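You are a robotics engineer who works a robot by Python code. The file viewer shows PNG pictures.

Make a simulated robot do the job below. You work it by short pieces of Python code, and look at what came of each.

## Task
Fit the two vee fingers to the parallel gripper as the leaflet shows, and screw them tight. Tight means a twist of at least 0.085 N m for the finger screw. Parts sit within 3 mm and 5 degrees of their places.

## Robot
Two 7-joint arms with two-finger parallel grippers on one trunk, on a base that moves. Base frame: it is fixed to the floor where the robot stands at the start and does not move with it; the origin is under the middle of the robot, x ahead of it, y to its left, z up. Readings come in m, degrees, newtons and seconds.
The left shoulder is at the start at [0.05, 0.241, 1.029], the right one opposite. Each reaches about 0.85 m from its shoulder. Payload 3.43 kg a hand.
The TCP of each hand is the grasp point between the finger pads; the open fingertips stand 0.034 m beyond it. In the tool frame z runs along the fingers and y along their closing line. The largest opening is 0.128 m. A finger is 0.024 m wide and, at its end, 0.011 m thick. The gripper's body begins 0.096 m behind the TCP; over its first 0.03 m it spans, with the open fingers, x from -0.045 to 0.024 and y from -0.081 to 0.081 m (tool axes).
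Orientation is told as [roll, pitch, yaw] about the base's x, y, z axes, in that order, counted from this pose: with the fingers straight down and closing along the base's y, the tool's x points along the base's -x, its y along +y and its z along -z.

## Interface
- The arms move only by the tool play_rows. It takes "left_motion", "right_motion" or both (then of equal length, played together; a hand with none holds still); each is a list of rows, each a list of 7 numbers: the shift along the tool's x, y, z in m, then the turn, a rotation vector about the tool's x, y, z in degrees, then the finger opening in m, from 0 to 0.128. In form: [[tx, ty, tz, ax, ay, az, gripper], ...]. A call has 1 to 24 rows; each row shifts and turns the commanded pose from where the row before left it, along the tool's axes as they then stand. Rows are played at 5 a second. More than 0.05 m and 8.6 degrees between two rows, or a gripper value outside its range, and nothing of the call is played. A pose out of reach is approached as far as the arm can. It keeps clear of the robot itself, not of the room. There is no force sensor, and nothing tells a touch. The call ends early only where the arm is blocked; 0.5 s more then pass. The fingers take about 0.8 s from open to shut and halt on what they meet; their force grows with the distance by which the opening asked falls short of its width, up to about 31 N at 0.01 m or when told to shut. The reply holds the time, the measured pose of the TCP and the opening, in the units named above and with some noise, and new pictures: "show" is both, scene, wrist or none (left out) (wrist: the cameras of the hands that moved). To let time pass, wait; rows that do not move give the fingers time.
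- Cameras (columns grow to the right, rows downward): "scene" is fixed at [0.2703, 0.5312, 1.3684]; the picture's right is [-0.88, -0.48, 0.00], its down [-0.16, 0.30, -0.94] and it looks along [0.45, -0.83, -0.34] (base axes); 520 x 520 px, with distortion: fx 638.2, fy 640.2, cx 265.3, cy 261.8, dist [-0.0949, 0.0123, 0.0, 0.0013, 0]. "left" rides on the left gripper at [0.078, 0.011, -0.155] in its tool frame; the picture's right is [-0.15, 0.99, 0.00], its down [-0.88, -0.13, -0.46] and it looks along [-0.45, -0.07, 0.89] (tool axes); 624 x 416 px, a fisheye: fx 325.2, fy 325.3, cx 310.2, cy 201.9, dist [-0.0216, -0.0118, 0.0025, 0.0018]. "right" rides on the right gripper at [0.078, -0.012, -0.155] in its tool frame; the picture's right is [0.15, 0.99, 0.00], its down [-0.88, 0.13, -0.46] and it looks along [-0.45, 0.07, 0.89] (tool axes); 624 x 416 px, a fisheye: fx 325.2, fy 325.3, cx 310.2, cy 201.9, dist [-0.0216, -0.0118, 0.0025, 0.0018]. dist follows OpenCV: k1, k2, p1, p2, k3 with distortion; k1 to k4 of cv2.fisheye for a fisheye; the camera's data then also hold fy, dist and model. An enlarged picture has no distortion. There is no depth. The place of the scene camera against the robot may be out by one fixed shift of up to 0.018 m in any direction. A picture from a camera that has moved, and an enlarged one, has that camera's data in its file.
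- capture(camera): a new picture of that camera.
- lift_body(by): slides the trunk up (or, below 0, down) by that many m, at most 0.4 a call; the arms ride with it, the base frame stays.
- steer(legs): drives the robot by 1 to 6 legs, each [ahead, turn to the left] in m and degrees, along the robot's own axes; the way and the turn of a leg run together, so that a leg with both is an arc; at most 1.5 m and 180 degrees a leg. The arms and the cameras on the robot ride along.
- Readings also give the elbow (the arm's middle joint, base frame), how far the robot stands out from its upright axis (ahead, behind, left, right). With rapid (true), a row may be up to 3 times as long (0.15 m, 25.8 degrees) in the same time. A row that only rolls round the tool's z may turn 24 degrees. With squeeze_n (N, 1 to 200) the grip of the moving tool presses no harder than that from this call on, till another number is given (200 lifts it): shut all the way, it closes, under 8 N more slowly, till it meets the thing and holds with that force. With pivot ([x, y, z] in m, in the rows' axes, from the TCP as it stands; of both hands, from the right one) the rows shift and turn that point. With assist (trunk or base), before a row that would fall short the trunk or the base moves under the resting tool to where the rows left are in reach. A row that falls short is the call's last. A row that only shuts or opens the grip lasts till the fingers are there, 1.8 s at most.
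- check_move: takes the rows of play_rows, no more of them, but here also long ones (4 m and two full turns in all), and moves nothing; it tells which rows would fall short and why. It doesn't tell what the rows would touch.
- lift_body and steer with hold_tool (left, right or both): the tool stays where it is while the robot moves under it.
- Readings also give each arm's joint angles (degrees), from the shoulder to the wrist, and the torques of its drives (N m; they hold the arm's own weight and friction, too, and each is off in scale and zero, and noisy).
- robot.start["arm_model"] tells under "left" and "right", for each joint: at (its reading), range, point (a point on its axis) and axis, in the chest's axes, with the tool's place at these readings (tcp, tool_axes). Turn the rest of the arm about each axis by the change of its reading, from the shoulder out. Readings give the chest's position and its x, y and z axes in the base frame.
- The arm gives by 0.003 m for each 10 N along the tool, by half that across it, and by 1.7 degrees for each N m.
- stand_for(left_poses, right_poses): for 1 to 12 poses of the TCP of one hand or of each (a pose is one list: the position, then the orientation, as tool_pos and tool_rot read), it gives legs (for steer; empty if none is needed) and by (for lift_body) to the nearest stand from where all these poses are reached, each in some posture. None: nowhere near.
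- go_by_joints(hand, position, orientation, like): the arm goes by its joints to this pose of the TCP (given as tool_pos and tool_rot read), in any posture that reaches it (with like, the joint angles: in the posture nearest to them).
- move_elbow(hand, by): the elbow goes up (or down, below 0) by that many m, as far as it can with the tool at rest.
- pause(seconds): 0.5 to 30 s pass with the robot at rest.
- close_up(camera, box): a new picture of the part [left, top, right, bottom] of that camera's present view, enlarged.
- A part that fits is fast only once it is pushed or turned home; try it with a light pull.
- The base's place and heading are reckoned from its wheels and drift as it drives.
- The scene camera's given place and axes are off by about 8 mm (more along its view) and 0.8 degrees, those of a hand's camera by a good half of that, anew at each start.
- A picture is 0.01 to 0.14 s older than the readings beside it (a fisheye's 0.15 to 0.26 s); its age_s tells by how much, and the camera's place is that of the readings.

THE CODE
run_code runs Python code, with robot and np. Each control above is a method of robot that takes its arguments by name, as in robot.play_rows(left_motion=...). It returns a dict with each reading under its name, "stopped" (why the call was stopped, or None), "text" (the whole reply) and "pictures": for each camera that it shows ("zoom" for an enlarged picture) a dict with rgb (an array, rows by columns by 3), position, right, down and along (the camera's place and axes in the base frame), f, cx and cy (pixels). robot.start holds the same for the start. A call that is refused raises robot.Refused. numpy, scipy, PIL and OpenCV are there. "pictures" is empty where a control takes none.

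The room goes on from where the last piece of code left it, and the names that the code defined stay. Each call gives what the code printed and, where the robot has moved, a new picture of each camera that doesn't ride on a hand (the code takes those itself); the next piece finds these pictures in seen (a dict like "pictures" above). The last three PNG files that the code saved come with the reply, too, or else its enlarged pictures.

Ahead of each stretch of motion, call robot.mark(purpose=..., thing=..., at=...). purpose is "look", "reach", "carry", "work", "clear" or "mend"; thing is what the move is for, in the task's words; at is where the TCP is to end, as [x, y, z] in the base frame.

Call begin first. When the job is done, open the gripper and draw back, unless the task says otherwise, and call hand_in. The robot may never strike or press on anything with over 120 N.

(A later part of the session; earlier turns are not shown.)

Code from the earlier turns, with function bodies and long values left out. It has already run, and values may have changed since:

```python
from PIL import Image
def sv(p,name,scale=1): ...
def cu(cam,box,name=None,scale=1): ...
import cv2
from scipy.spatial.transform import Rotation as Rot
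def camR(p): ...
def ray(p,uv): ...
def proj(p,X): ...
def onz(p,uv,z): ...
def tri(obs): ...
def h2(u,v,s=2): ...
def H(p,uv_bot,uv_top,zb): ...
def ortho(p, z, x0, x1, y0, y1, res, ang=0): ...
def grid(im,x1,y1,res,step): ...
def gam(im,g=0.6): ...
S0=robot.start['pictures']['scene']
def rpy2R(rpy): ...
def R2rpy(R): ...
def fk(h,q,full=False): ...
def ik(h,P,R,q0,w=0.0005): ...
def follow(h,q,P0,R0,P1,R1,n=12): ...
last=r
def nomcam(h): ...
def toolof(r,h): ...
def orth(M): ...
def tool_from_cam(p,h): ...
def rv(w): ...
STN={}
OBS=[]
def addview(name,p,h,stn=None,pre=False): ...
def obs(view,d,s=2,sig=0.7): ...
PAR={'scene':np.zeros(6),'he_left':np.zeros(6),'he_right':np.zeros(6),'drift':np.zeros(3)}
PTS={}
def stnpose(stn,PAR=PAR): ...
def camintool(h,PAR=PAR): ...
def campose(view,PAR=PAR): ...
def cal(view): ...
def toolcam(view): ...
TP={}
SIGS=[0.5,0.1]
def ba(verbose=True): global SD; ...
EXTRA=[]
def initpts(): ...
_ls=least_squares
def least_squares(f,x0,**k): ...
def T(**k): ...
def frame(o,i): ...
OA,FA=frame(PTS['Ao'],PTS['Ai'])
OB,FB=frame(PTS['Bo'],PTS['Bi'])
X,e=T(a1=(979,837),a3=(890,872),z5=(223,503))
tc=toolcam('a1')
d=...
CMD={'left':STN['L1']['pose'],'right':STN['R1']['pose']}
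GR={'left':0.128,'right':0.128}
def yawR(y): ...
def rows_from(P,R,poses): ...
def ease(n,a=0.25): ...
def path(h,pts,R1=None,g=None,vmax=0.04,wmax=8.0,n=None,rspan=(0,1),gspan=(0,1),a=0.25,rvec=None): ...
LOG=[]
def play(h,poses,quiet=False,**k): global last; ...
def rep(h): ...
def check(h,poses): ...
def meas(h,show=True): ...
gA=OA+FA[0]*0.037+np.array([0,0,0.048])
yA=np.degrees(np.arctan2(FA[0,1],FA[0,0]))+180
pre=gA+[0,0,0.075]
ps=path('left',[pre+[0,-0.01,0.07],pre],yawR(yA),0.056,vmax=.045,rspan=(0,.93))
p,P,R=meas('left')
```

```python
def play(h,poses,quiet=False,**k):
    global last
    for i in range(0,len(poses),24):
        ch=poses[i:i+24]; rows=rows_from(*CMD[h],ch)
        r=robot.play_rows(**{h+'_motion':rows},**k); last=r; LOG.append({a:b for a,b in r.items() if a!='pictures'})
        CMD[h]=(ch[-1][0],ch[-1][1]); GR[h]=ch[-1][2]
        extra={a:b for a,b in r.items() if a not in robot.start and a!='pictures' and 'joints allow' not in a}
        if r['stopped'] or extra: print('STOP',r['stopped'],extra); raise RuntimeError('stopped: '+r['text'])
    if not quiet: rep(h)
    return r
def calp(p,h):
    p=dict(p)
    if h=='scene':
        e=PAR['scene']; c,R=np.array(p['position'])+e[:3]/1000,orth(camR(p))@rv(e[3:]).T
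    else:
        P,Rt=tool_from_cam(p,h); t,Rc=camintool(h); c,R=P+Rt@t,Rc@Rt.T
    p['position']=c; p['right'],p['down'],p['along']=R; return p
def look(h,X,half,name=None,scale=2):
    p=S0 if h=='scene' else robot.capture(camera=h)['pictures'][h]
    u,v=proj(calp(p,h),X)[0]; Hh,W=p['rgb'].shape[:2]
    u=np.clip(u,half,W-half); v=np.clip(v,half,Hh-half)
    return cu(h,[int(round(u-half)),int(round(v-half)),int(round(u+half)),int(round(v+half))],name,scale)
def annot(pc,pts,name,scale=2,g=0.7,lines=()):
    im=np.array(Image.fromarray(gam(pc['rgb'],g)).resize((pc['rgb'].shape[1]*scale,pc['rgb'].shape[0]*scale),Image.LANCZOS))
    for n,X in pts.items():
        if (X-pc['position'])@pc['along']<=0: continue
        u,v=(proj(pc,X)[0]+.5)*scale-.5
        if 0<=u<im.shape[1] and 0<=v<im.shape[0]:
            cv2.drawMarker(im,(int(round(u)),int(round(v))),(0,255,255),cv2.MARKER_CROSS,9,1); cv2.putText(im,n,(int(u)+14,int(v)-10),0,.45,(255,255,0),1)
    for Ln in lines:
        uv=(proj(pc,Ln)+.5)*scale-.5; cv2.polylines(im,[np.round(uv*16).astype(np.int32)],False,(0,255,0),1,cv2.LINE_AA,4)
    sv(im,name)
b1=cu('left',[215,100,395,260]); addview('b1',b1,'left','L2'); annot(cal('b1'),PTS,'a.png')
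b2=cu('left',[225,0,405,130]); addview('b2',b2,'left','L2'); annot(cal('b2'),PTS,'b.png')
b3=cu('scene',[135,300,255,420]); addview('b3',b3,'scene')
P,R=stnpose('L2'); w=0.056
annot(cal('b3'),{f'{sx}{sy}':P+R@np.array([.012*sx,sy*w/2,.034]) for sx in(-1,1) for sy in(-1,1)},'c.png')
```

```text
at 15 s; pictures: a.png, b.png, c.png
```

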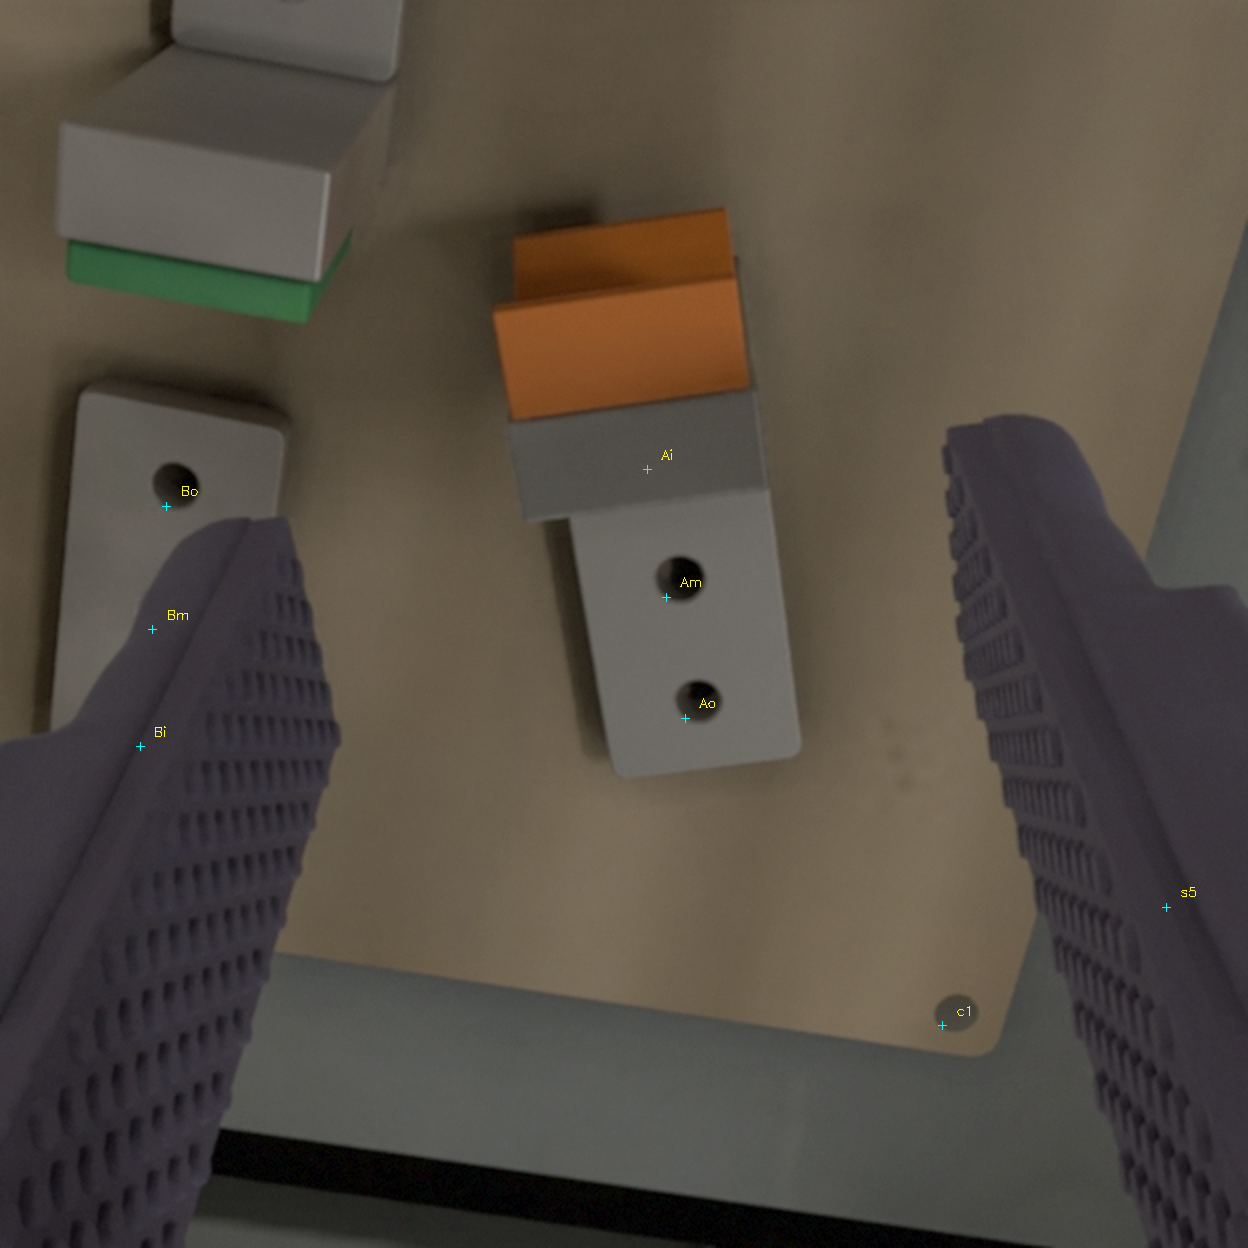

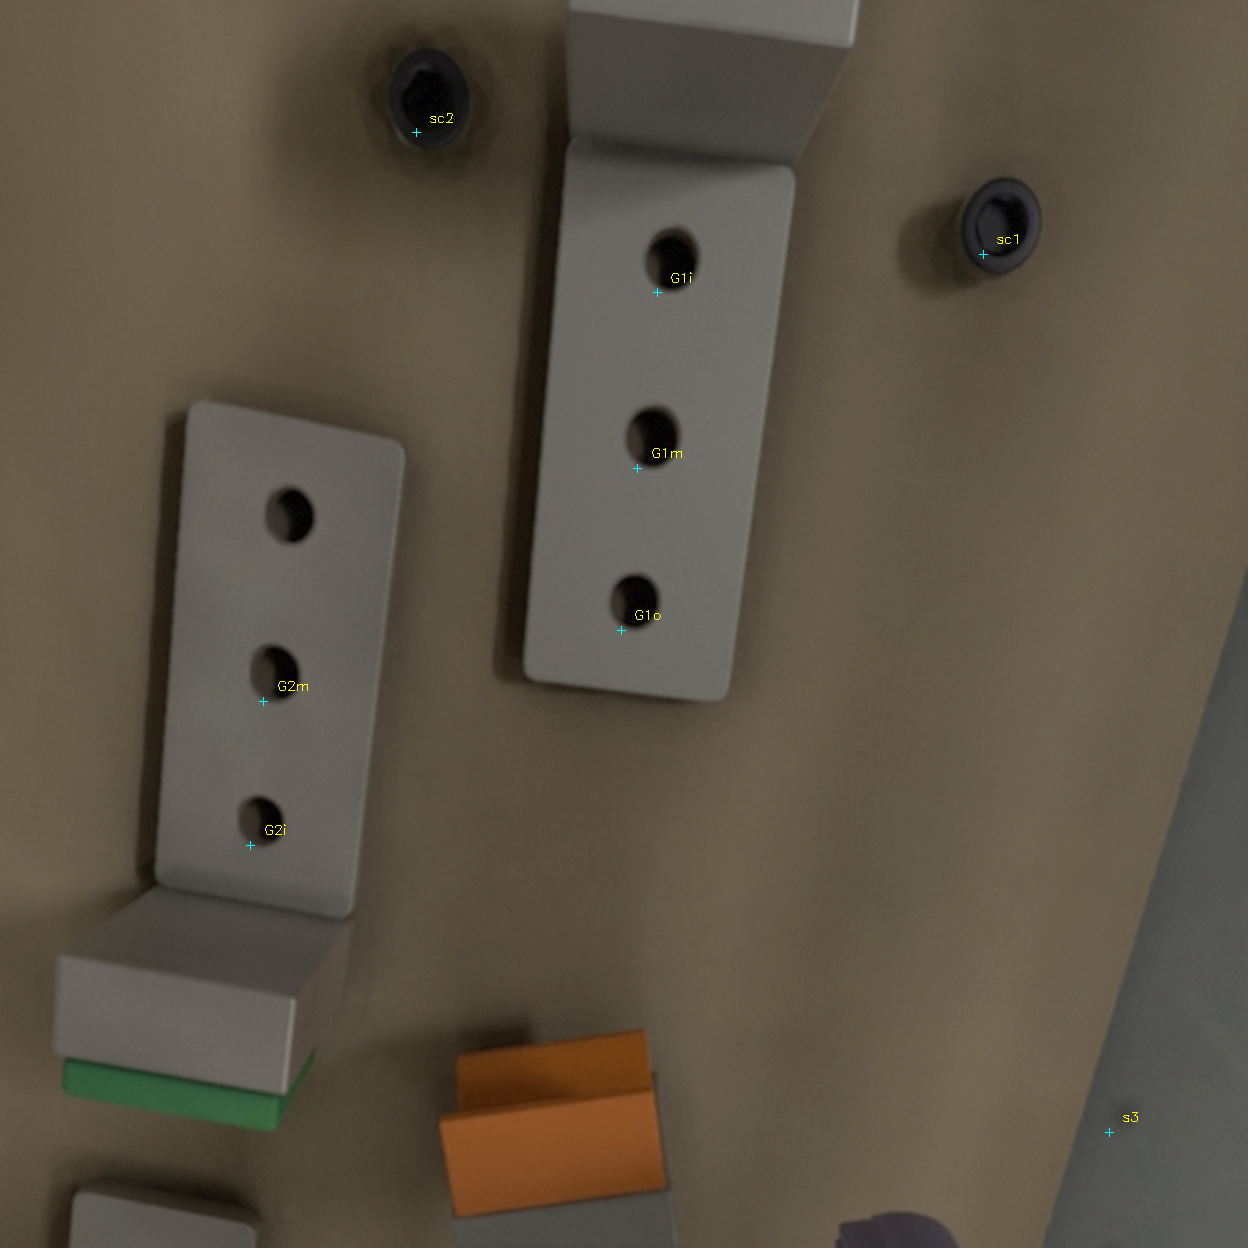

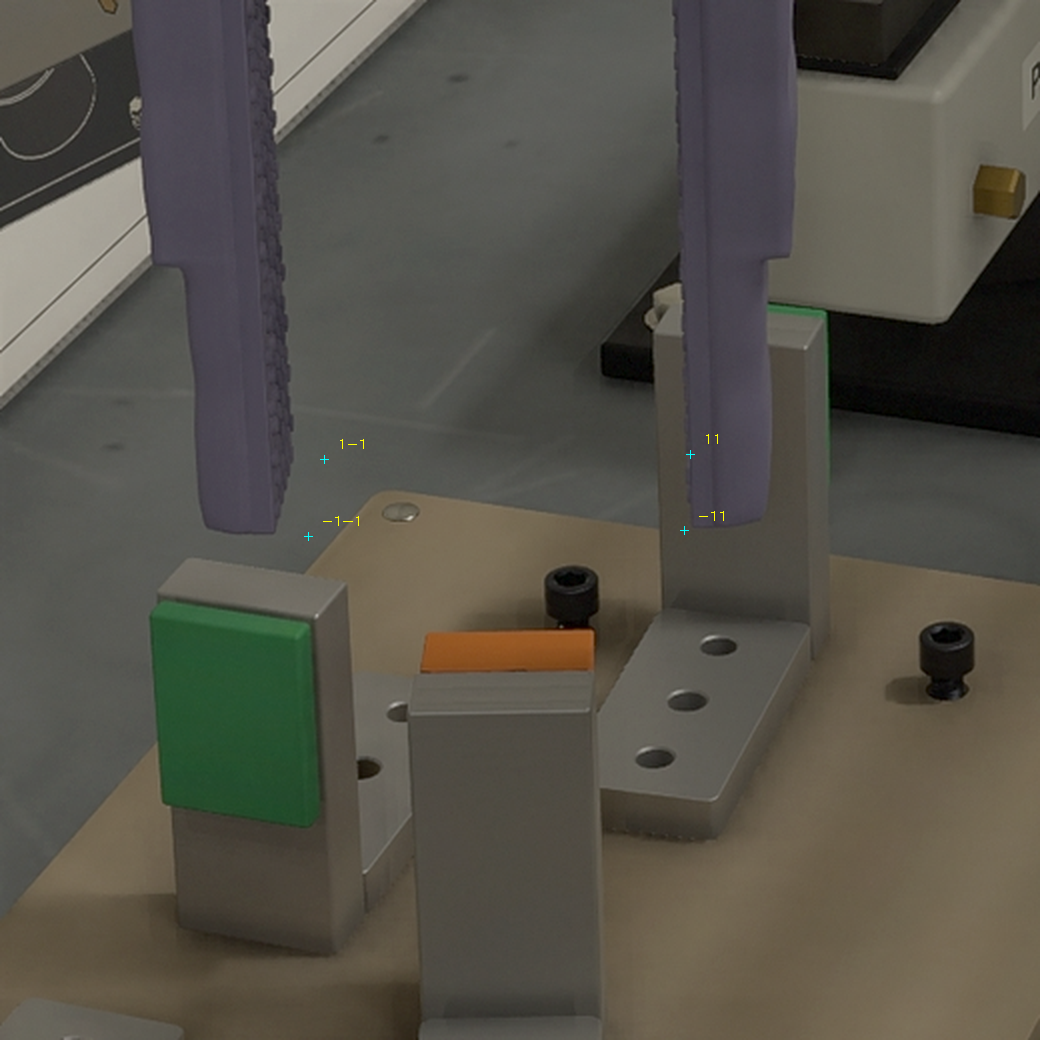

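```python
def circlefit(pc,X,r,pol=1,rr=(0.6,1.45),arc=None,dbg=None,g=0.6,it=3,fixr=False):
    """fit a level circle near X (pol=1: brighter outside). returns centre (on X's plane), radius, rms"""
    X=np.array(X,float); gr=cv2.GaussianBlur((pc['rgb'].astype('f4').mean(2)/255)**g,(0,0),0.7)
    th=np.radians(np.arange(0,360,5.) if arc is None else np.arange(arc[0],arc[1],5.)); D=np.c_[np.cos(th),np.sin(th),0*th]; r0=r
    for k in range(it):
        rs=np.linspace(rr[0]*r,rr[1]*r,61) if k==0 else np.linspace(.8*r,1.2*r,61)
        uv=proj(pc,(X+D[:,None,:]*rs[None,:,None]).reshape(-1,3)).reshape(len(th),len(rs),2).astype('f4')
        v=cv2.remap(gr,uv[...,0],uv[...,1],cv2.INTER_CUBIC); from scipy.ndimage import gaussian_filter1d
        dv=gaussian_filter1d(v,2,axis=1,order=1); dv=dv*pol if pol else abs(dv)
        j=dv[:,2:-2].argmax(1)+2; w=np.maximum(dv[np.arange(len(th)),j],1e-6); w=np.sqrt(np.minimum(w/np.median(w),1))
        E=X[:2]+D[:,:2]*rs[j][:,None]
        s=_ls(lambda a:w*(np.hypot(*(E*1000-a[:2]).T)-(r0*1000 if fixr else a[2])),np.r_[X[:2],r]*1000,loss='cauchy',f_scale=0.08)
        X[:2]=s.x[:2]/1000; r=r0 if fixr else s.x[2]/1000
    return X,r,float(np.median(abs(s.fun)))
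def obsc(view,name,uv=None,r=0.0033,sig=0.4,**k):
    pc=cal(view); X=PTS[name] if uv is None else onz(pc,h2(*uv),PTS[name][2])
    X,r,e=circlefit(pc,X,r,**k); u=proj(pc,X)[0]; print(view,name,np.round(u*2+.5,1),'d %.2f e %.2f'%(r*2000,e))
    obs(view,{name:u},1,sig)
for n,uv in dict(Am=(681,579),Ao=(699,701),Bo=(176,485)).items(): obsc('b1',n,uv)
for n,uv in dict(G1i=(672,260),G1m=(653,436),G1o=(635,601),G2m=(275,672),G2i=(261,820)).items(): obsc('b2',n,uv)
obs('b1',dict(c1=(956,1013))); obs('b2',dict(sc1=(1002,226),sc2=(429,98)))
obs('b3',dict(c3=(401,512),G1i=(718,646),G1m=(687,700),G1o=(654,758),sc1=(946,633),sc2=(571,577)))
def tips(view,stn,tag,sx,uvm,uvp,w):
    a,b=tag+'-',tag+'+'; obs(view,{a:uvm,b:uvp},sig=1.0)
    TP[a]=(stn,np.array([.0118*sx,-w/2,.034]),[.5,10,.7]); TP[b]=(stn,np.array([.0118*sx,w/2,.034]),[.5,10,.7])
    def fn(X,Pm):
        P,R=stnpose(stn,Pm); A=R.T@(X(a)-P); B=R.T@(X(b)-P); return np.array([(A[1]+B[1])/.0002,(A[0]-B[0])/.0001,(A[2]-B[2])/.0001])
    EXTRA.append(fn)
tips('b1','L2','t2a',1,(289,518),(946,428),.06)
tips('b3','L2','t2b',-1,(275,533),(692,527),.06)
ba()
for n in ['Ao','Am','Ai','Bm','hL','hR','pLo','pLi','sc1','sc2']: print(n,PTS[n],np.round(SD[n],1))
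P,R=stnpose('L2')
for n in TP: print(n,np.round(R.T@(PTS[n]-P)*1000,1))
```

```text
b1 Am [679.2 578.2] d 6.60 e 0.07
b1 Ao [698.1 700.8] d 6.43 e 0.07
b1 Bo [175.2 485.2] d 6.37 e 0.08
b2 G1i [670.8 258.7] d 6.40 e 0.08
b2 G1m [651.6 436.7] d 6.59 e 0.08
b2 G1o [633.4 601. ] d 6.27 e 0.06
b2 G2m [273.6 673.2] d 6.72 e 0.08
b2 G2i [259.6 820.9] d 6.41 e 0.07
z5 n 15 rms 0.31 {}
z8 n 5 rms 0.32 {}
a1 n 18 rms 0.33 {}
a3 n 21 rms 0.28 {}
zl n 8 rms 0.21 {}
zr n 6 rms 0.20 {}
z6 n 8 rms 0.27 {}
a2 n 12 rms 0.20 {}
a5 n 10 rms 0.24 {}
b1 n 6 rms 0.15 {}
b2 n 7 rms 0.21 {}
b3 n 8 rms 0.29 {}
scene [ -1.8  -20.51  -7.72  -0.24   0.09  -0.53] +- [2.21 1.75 1.73 0.08 0.1  0.14]
he_left [-3.44  2.31  2.06  0.1   0.04 -0.33] +- [0.54 0.41 0.7  0.09 0.11 0.14]
he_right [-0.72 -2.32  2.11  0.43  0.05  0.03] +- [1.34 1.04 1.19 0.11 0.12 0.15]
drift [-9.06 -4.57 -0.84] +- [1.57 2.09 0.16]
s_L0 [-0.15  0.17  0.02  0.02  0.02  0.02] +- [0.49 0.48 0.48 0.09 0.09 0.09]
s_R0 [ 0.14 -0.17  0.09 -0.03 -0.06 -0.05] +- [0.49 0.49 0.48 0.09 0.09 0.09]
s_L1 [-0.03 -0.12  0.05 -0.04 -0.02 -0.01] +- [0.46 0.47 0.46 0.08 0.08 0.07]
s_R1 [-0.14  0.09 -0.15  0.    0.06  0.05] +- [0.48 0.48 0.48 0.09 0.09 0.09]
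z_foot [874.12] +- [0.79]
z_bscrew [866.28] +- [0.82]
z_jaw [948.52] +- [0.8]
z_pin [953.17] +- [0.77]
z_table [848.42] +- [0.82]
z_schead [877.08] +- [0.8]
s_L2 [ 0.19  0.06 -0.01 -0.01 -0.    0.02] +- [0.48 0.48 0.46 0.09 0.09 0.07]
Ao [ 0.6681 -0.0461  0.8741] [0.6 0.6 0.8]
Am [ 0.6777 -0.0626  0.8741] [0.6 0.6 0.8]
Ai [ 0.6872 -0.0793  0.8741] [0.7 0.8 0.8]
Bm [ 0.744  -0.0309  0.8741] [0.7 0.8 0.8]
hL [ 0.775  -0.3403  0.9485] [0.6 0.6 0.8]
hR [ 0.8024 -0.4739  0.9485] [0.8 0.7 0.8]
pLo [ 0.7713 -0.3216  0.9532] [0.6 0.6 0.8]
pLi [ 0.779  -0.3589  0.9532] [0.6 0.6 0.8]
sc1 [ 0.6884 -0.2182  0.8771] [0.5 0.5 0.8]
sc2 [ 0.7573 -0.2041  0.8771] [0.5 0.6 0.8]
t2a- [ 11.9 -30.9  34.1]
t2a+ [11.9 30.9 34.1]
t2b- [-11.8 -30.9  33.8]
t2b+ [-11.8  30.9  33.8]
at 15 s; pictures: none, as the robot has not moved
```

```python
OA,FA=frame(PTS['Ao'],PTS['Ai']); OB,FB=frame(PTS['Bo'],PTS['Bi'])
for uv in [(508,423),(755,390),(769,489),(525,520),(494,309),(736,278)]: print(np.round(FA@(onz(cal('b1'),h2(*uv),OA[2]+.054)-OA)*1000,1))
gA=OA+FA[0]*0.037+np.array([0,0,0.047]); yA=np.degrees(np.arctan2(FA[0,1],FA[0,0]))+180
OFF={'left':stnpose('L2')[0]-CMD['left'][0]}; print(gA,yA,OFF)
play('left',path('left',[gA-OFF['left']],yawR(yA),0.044,vmax=.02))
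p,P,R=meas('left'); print('err',(P-gA)*1000)
c1=cu('left',[215,100,395,260]); addview('c1',c1,'left','L3'); annot(cal('c1'),PTS,'a.png')
c2=look('scene',gA-[0,0,.02],55,'b.png')
```

```text
[41.6 13.4 54. ]
[ 41.5 -13.8  54. ]
[ 30.1 -13.9  54. ]
[30.3 13.5 54. ]
[54.2 12.7 54. ]
[ 53.8 -13.3  54. ]
[ 0.6962 -0.0947  0.9211] 120.00184095787263 {'left': array([-0.0016,  0.0007, -0.0004])}
left t 16.9 pos [0.6966, -0.0946, 0.9204] rot [-0.3, -0.1, 120.0] w 0.0441 q [122.6, 66.7, -124.9, 104.1, -79.3, 82.6, -37.7] tq [7.29, -4.72, 9.43, -0.64, 0.05, -0.08, 0.0] chest [0.339, -0.5424, 1.1257]
left cam-derived [ 0.6968 -0.0951  0.9202] [ -0.17  -0.1  119.98] minus cmd mm [-0.99  0.34 -1.36] deg [ 0.17 -0.1  -0.02]
err [ 0.5939 -0.3574 -0.9635]
at 17 s; pictures: scene, a.png, b.png
```

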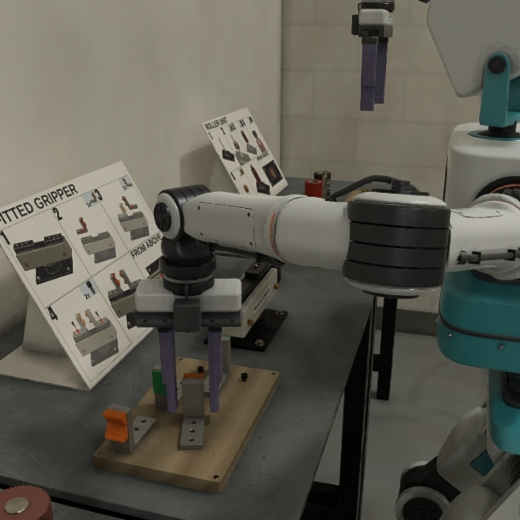

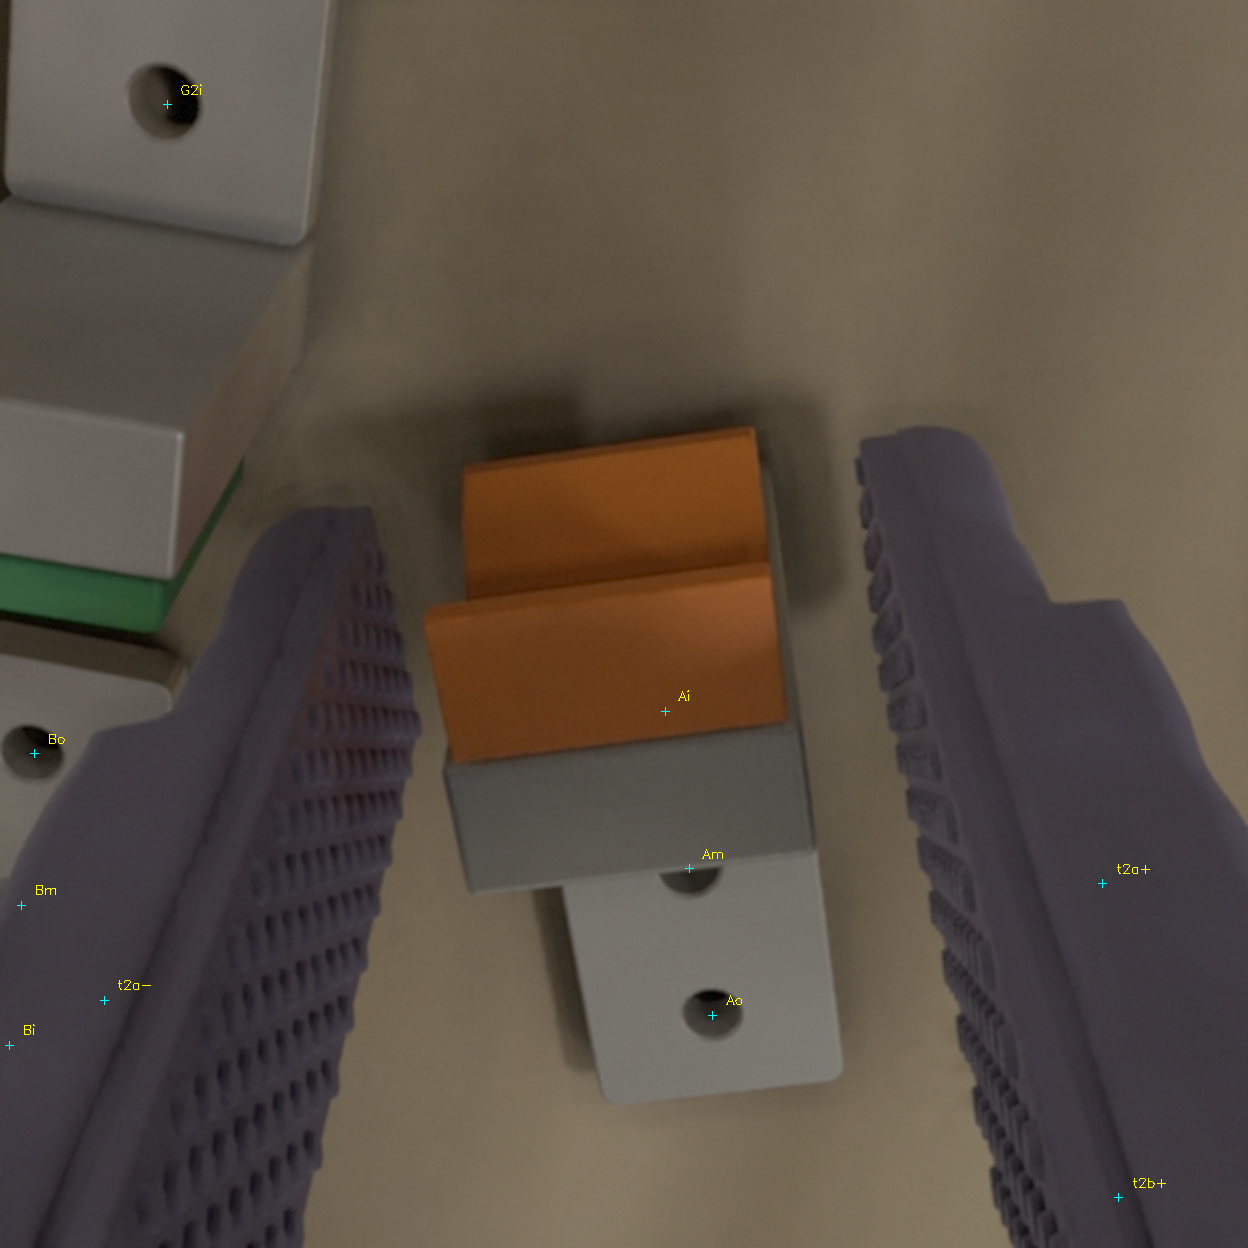

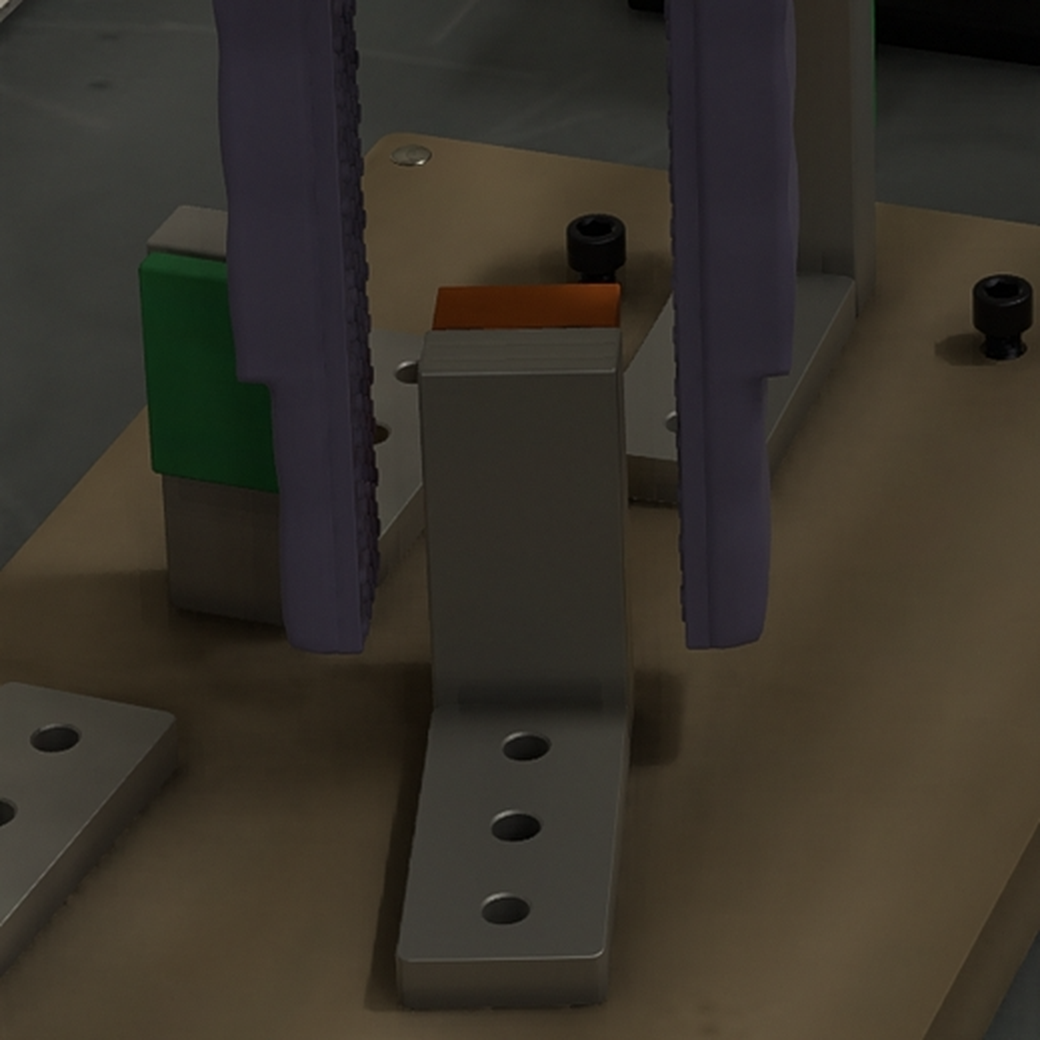

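```python
obsc('c1','Ao'); obsc('c1','G2i')
def grip(h,g,**k):
    return play(h,[(CMD[h][0],CMD[h][1],g)],**k)
grip('left',0.0)
p,P,R=meas('left')
c3=cu('left',[215,100,395,260]); addview('c3',c3,'left','L4'); annot(cal('c3'),{k:PTS[k] for k in ['Ao','Am','G2i','Bo']},'a.png')
```

```text
c1 Ao [ 712.1 1013.4] d 6.45 e 0.10
c1 G2i [163.3 102.3] d 6.38 e 0.04
left t 17.8 pos [0.6966, -0.0945, 0.9203] rot [-0.2, -0.1, 120.0] w 0.0274 q [122.6, 66.7, -124.9, 104.1, -79.3, 82.6, -37.7] tq [7.05, -5.03, 9.35, -0.99, 0.07, -0.12, 0.02] chest [0.339, -0.5423, 1.1257]
left cam-derived [ 0.6967 -0.095   0.92  ] [ -0.15  -0.09 120.  ] minus cmd mm [-1.06  0.38 -1.48] deg [ 0.15 -0.08 -0.  ]
at 18 s; pictures: scene, a.png
```

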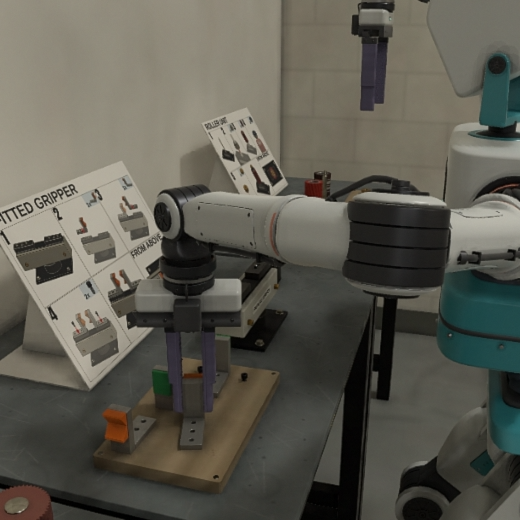

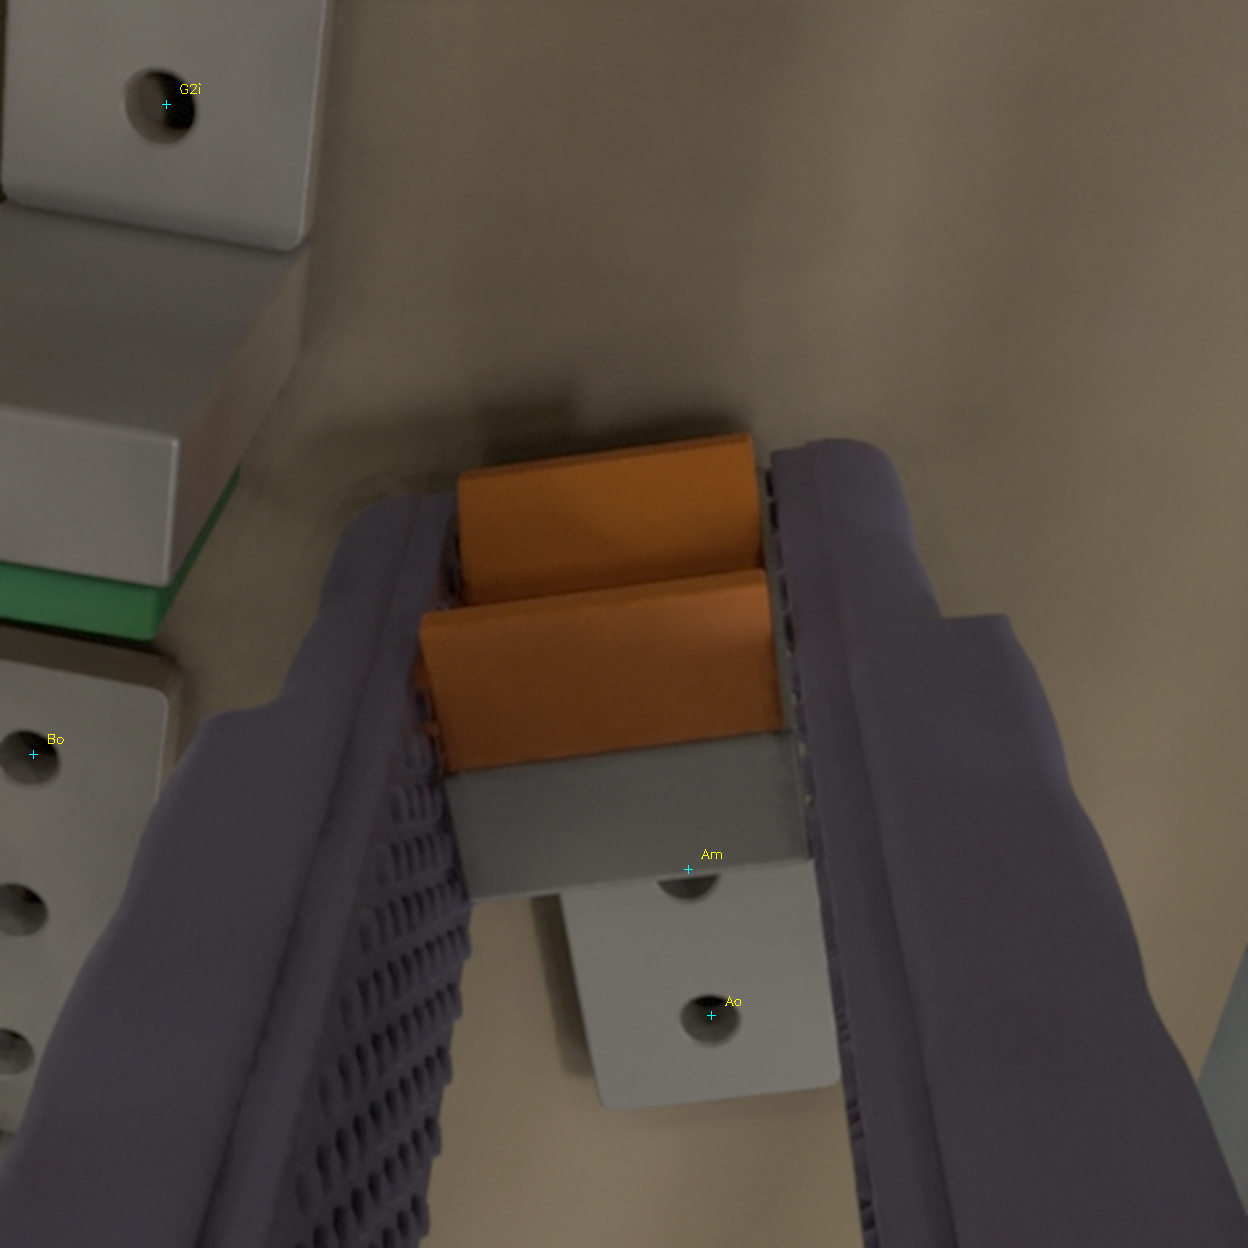

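```python
OBS[:]=[o for o in OBS if o[0]!='c1']; del STN['L3']; PAR.pop('s_L3',None)
obsc('c3','Ao'); obsc('c3','G2i'); obsc('c3','Bo',(28,758)); 
ba(False); print(PAR['s_L4'],PAR['he_left'])
OA,FA=frame(PTS['Ao'],PTS['Ai']); P,R=stnpose('L4')
inA=(R.T@(OA-P),R.T@FA.T)   # part origin and axes in the tool frame
print(inA)
d=PTS['pRo']-PTS['pLo']; eJ=np.r_[d[:2],0]/np.linalg.norm(d[:2]); FJ=np.array([eJ,[-eJ[1],eJ[0],0],[0,0,1]])
def tool_for(O,F,inh):
    R=F.T@inh[1].T; return O-R@inh[0],R
OL=(PTS['pLo']+PTS['pLi'])/2; OL[2]=PTS['hL'][2]+0.008
Pt,Rt=tool_for(OL,FJ,inA); print(Pt,R2rpy(Rt))
def hold(ps,n=2): return ps+[ps[-1]]*n
robot.mark(purpose='carry',thing='first vee finger',at=Pt.tolist())
OFF['left']=np.array([-.0011,.0004,-.0012])
P0=CMD['left'][0]; pre=Pt+[0,0,0.016]-OFF['left']
ps=hold(path('left',[[P0[0],P0[1],1.03],[pre[0]-.005,pre[1]+.02,1.04],pre],yawR(R2rpy(Rt)[2]),vmax=.032,rspan=(.25,.9)))
print(len(ps)); play('left',ps)
p,P,R=meas('left')
d1=cu('left',[215,100,395,260]); addview('d1',d1,'left','L5')
J={k:PTS[k] for k in ['pLo','pLi','hL','pRi','pRo','hR','b1','b2']}
def held(stn,inh): 
    P,R=stnpose(stn); return {n:P+R@(inh[0]+inh[1]@np.array([x,0,0])) for n,x in dict(o=-.0191,m=0,i=.0191).items()}
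annot(cal('d1'),{**J,**held('L5',inA)},'a.png')
d2=cu('left',[225,0,405,140]); addview('d2',d2,'left','L5'); annot(cal('d2'),PTS,'b.png')
d3=look('scene',OL+[0,0,.01],43); addview('d3',d3,'scene'); annot(cal('d3'),{**J,**held('L5',inA)},'c.png')
```

```text
c3 Ao [ 709.9 1019.4] d 6.46 e 0.10
c3 G2i [159.4 107.2] d 6.38 e 0.03
c3 Bo [ 28.1 757.9] d 6.37 e 0.07
[-0.1362 -0.1522 -0.3426 -0.0042  0.005  -0.0484] [-3.3939  2.322   2.1838  0.0945  0.0178 -0.3142]
(array([-0.0375,  0.0001,  0.0453]), array([[ 1.    , -0.0021, -0.0015],
       [-0.0021, -1.    , -0.0025],
       [-0.0015,  0.0025, -1.    ]]))
[ 0.7827 -0.3769  1.002 ] [ -0.1404  -0.0848 101.4819]
17
left t 21.3 pos [0.7838, -0.3781, 1.0178] rot [0.0, 0.2, 101.5] w 0.0274 q [120.0, 21.4, -108.1, 88.5, -61.9, 85.1, -27.6] tq [10.14, 0.46, 9.05, -2.12, 0.04, -0.15, 0.04] chest [0.3371, -0.5432, 1.1289]
left cam-derived [ 0.7849 -0.3768  1.0196] [  0.03   0.33 101.31] minus cmd mm [1.07 0.52 0.43] deg [-0.33 -0.04 -0.17]
at 21 s; pictures: scene, a.png, b.png, c.png
```

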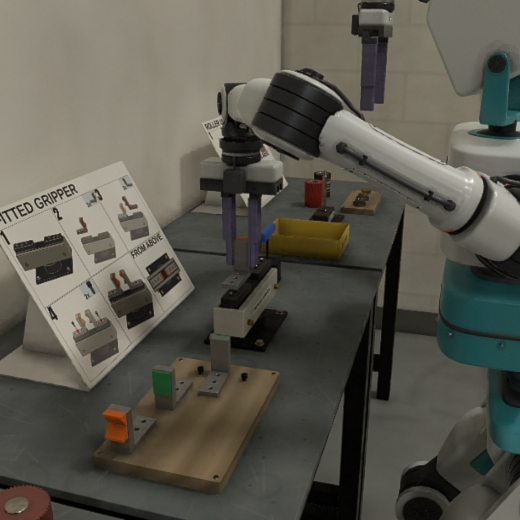

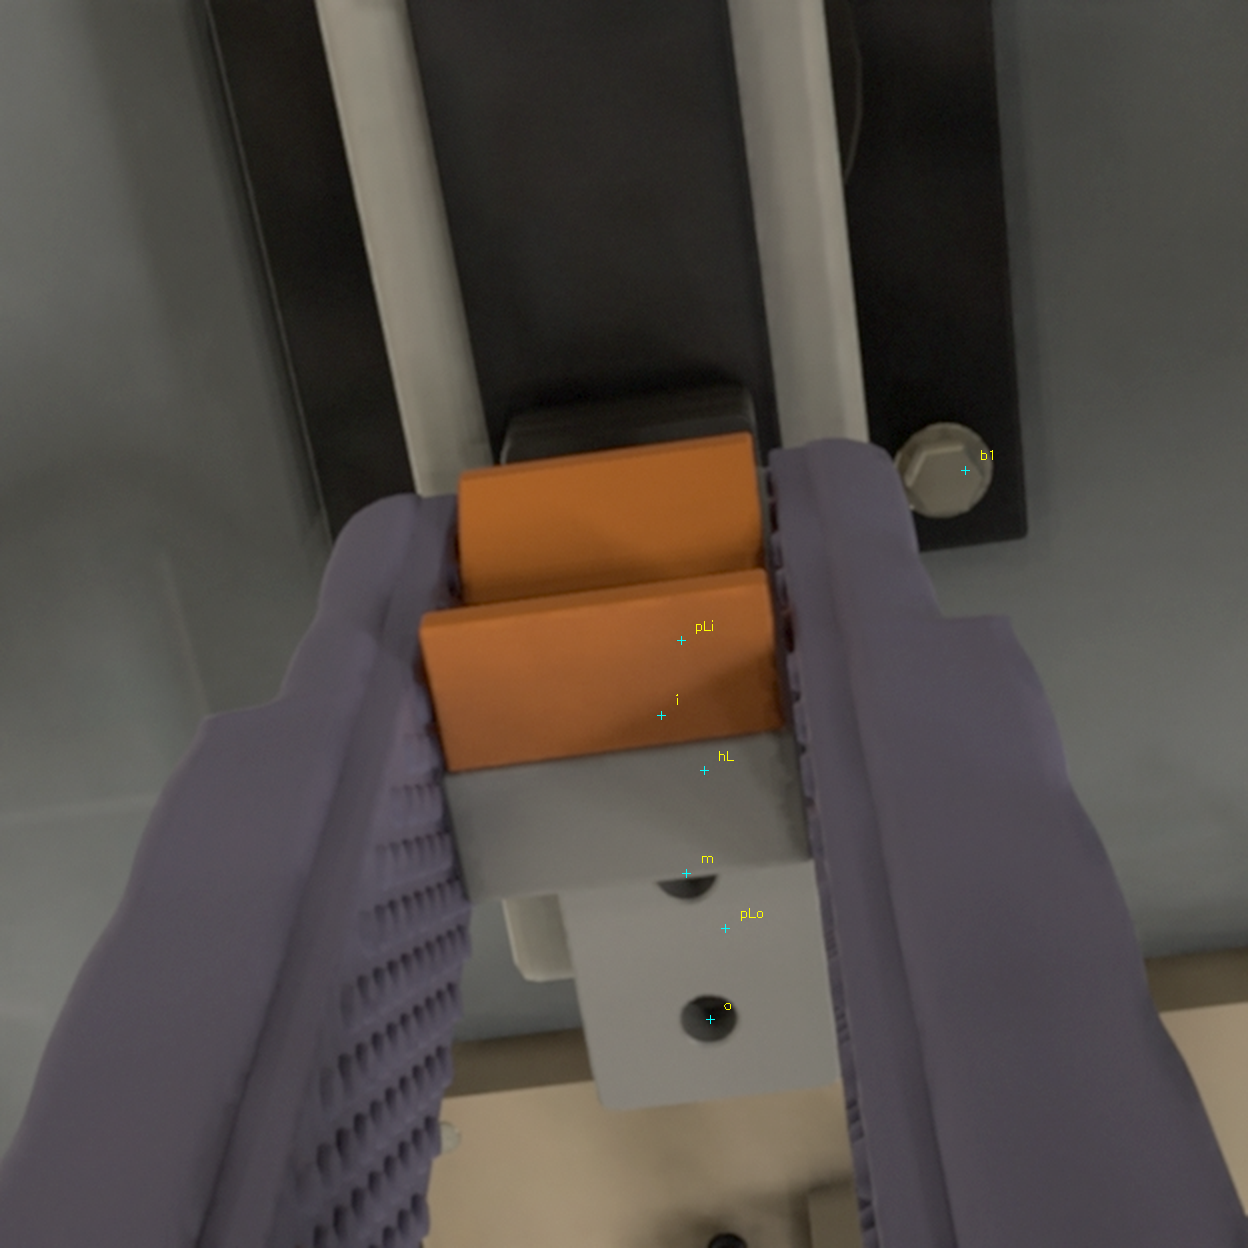

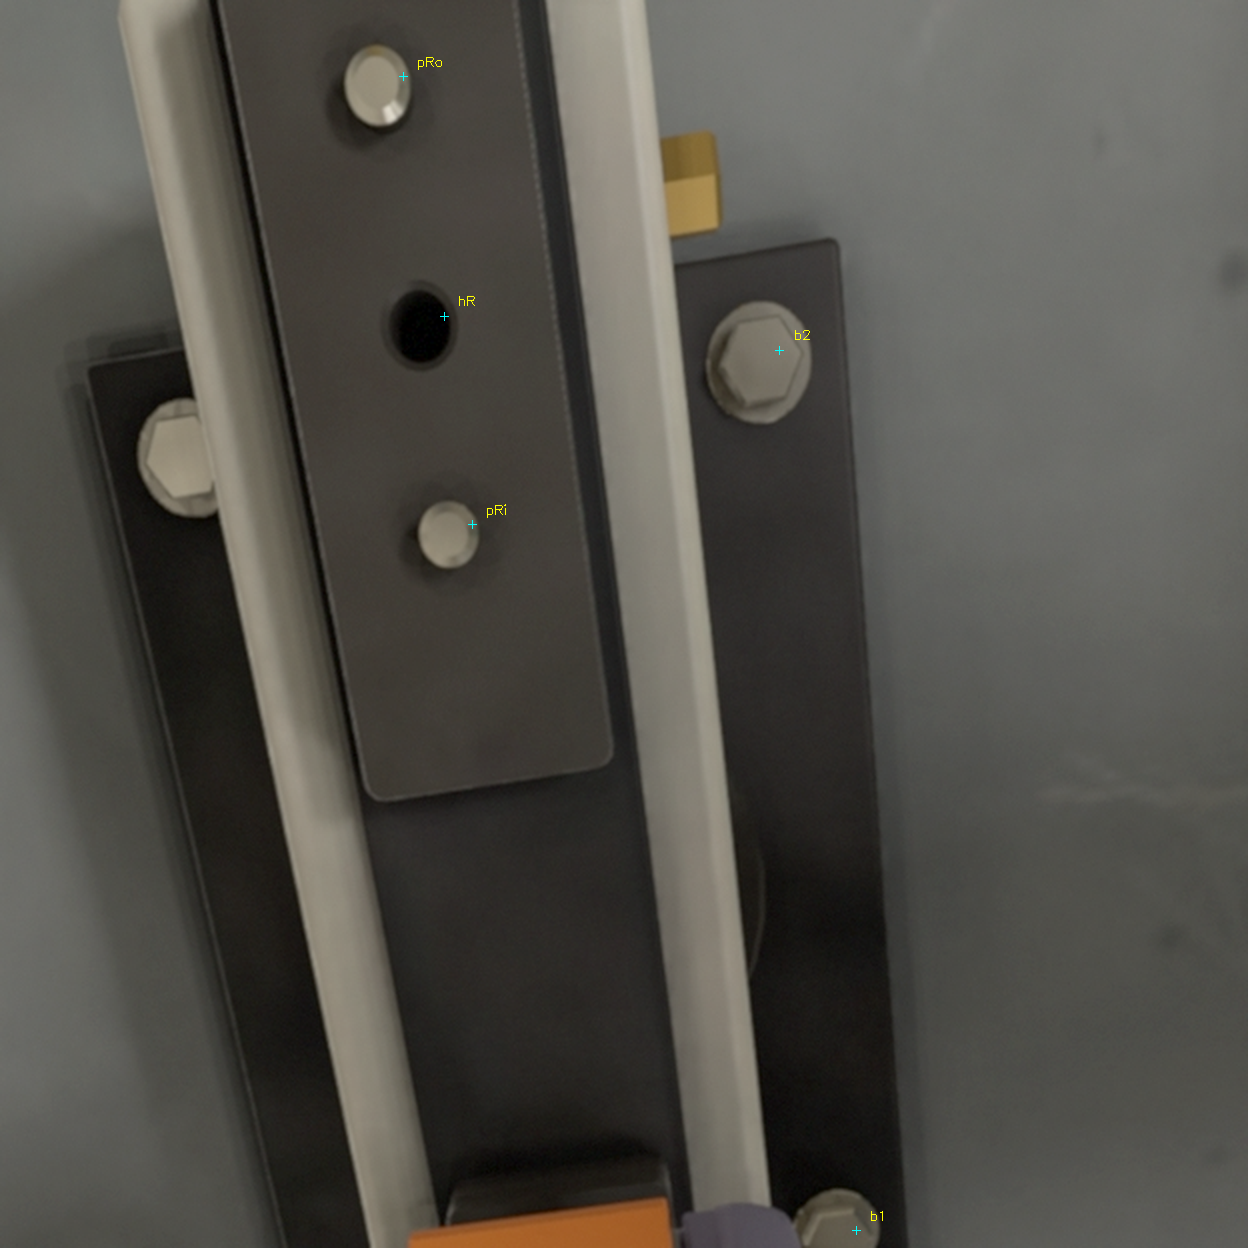

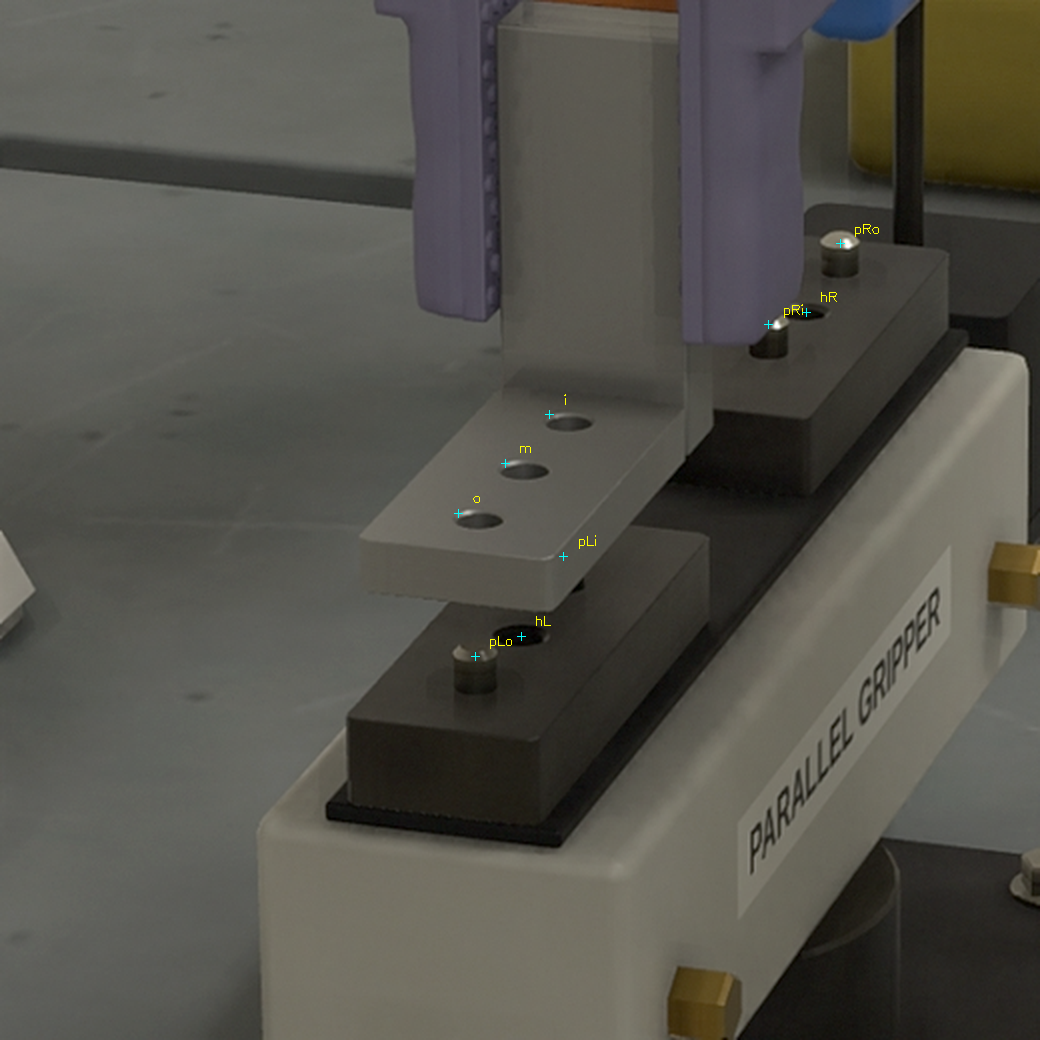

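```python
SIGS[:]=[1.2,0.15]
obsc('d2','pRo',(378,86),r=.003,pol=-1); obsc('d2','pRi',(448,535),r=.003,pol=-1); obsc('d2','hR',(421,326),r=.003,rr=(.6,1.1))
obs('d2',dict(b2=(762,358),s7=(1232,270))); obs('d1',dict(b1=(947,479)),sig=1.5)
obs('d3',dict(pLo=(475,656),hL=(521,636),pRo=(840,243)))
e1=look('right',OL+[0,0,.02],50); addview('e1',e1,'right','R1')
P,R=stnpose('L5')
for n,X in held('L5',inA).items(): TP['A5'+n]=('L5',R.T@(X-P),[.2,.2,.3])
obs('d3',dict(A5o=(478,519),A5m=(524,470),A5i=(569,423)))
PTS['A5o']=held('L5',inA)['o']; obsc('d1','A5o')
ba()
annot(cal('e1'),{**J,**held('L5',inA)},'a.png')
for n,X in held('L5',inA).items(): print(n,np.round(FJ@(X-(PTS['pLo']+PTS['pLi'])/2)*1000,2))
```

```text
d2 pRo [377.3  85.4] d 6.24 e 0.04
d2 pRi [448.3 534.2] d 6.24 e 0.04
d2 hR [419.4 326.5] d 6.19 e 0.04
d1 A5o [ 708.4 1018.5] d 6.24 e 0.06
z5 n 15 rms 0.31 {}
z8 n 5 rms 0.32 {}
a1 n 18 rms 0.32 {}
a3 n 21 rms 0.29 {}
zl n 8 rms 0.17 {}
zr n 6 rms 0.19 {}
z6 n 8 rms 0.23 {}
a2 n 12 rms 0.23 {}
a5 n 10 rms 0.29 {}
b1 n 6 rms 0.18 {}
b2 n 7 rms 0.21 {}
b3 n 8 rms 0.28 {}
c3 n 3 rms 0.06 {}
d2 n 5 rms 0.18 {}
d1 n 2 rms 0.45 {}
d3 n 6 rms 0.12 {}
scene [ -1.75 -20.32  -6.81  -0.22   0.1   -0.48] +- [2.35 2.2  1.77 0.07 0.09 0.13]
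he_left [-3.28  2.13  2.2   0.06 -0.04 -0.36] +- [0.53 0.44 0.59 0.1  0.11 0.12]
he_right [-1.45 -2.24  1.74  0.39  0.   -0.03] +- [1.57 1.54 1.5  0.14 0.15 0.17]
drift [-9.62 -4.97 -0.8 ] +- [1.92 2.62 0.19]
s_L0 [-0.29  0.45  0.37 -0.01 -0.03  0.02] +- [1.1  1.11 1.03 0.13 0.13 0.13]
s_R0 [ 0.23 -0.49  0.16 -0.03 -0.04 -0.04] +- [1.1  1.11 1.08 0.13 0.14 0.13]
s_L1 [ 0.3   0.02  0.32 -0.05 -0.02  0.02] +- [0.86 0.86 0.86 0.11 0.12 0.08]
s_R1 [-0.02  0.13 -0.43 -0.01  0.05  0.06] +- [1.06 1.06 1.06 0.13 0.13 0.13]
z_foot [874.77] +- [0.8]
z_bscrew [866.93] +- [0.82]
z_jaw [949.08] +- [0.73]
z_pin [953.76] +- [0.72]
z_table [849.01] +- [0.85]
z_schead [877.71] +- [0.8]
s_L2 [ 0.88  0.52  0.6  -0.04 -0.03  0.05] +- [0.74 0.75 0.66 0.13 0.12 0.08]
s_L4 [ 0.37  0.27 -0.19  0.02 -0.02 -0.05] +- [0.74 0.74 0.73 0.15 0.14 0.1 ]
s_L5 [-1.55 -0.81 -0.8  -0.01  0.06  0.02] +- [0.74 0.68 0.72 0.12 0.12 0.09]
o [-17.65  -0.32  19.47]
m [ 1.45 -0.37 19.61]
i [20.55 -0.42 19.74]
at 21 s; pictures: a.png
```

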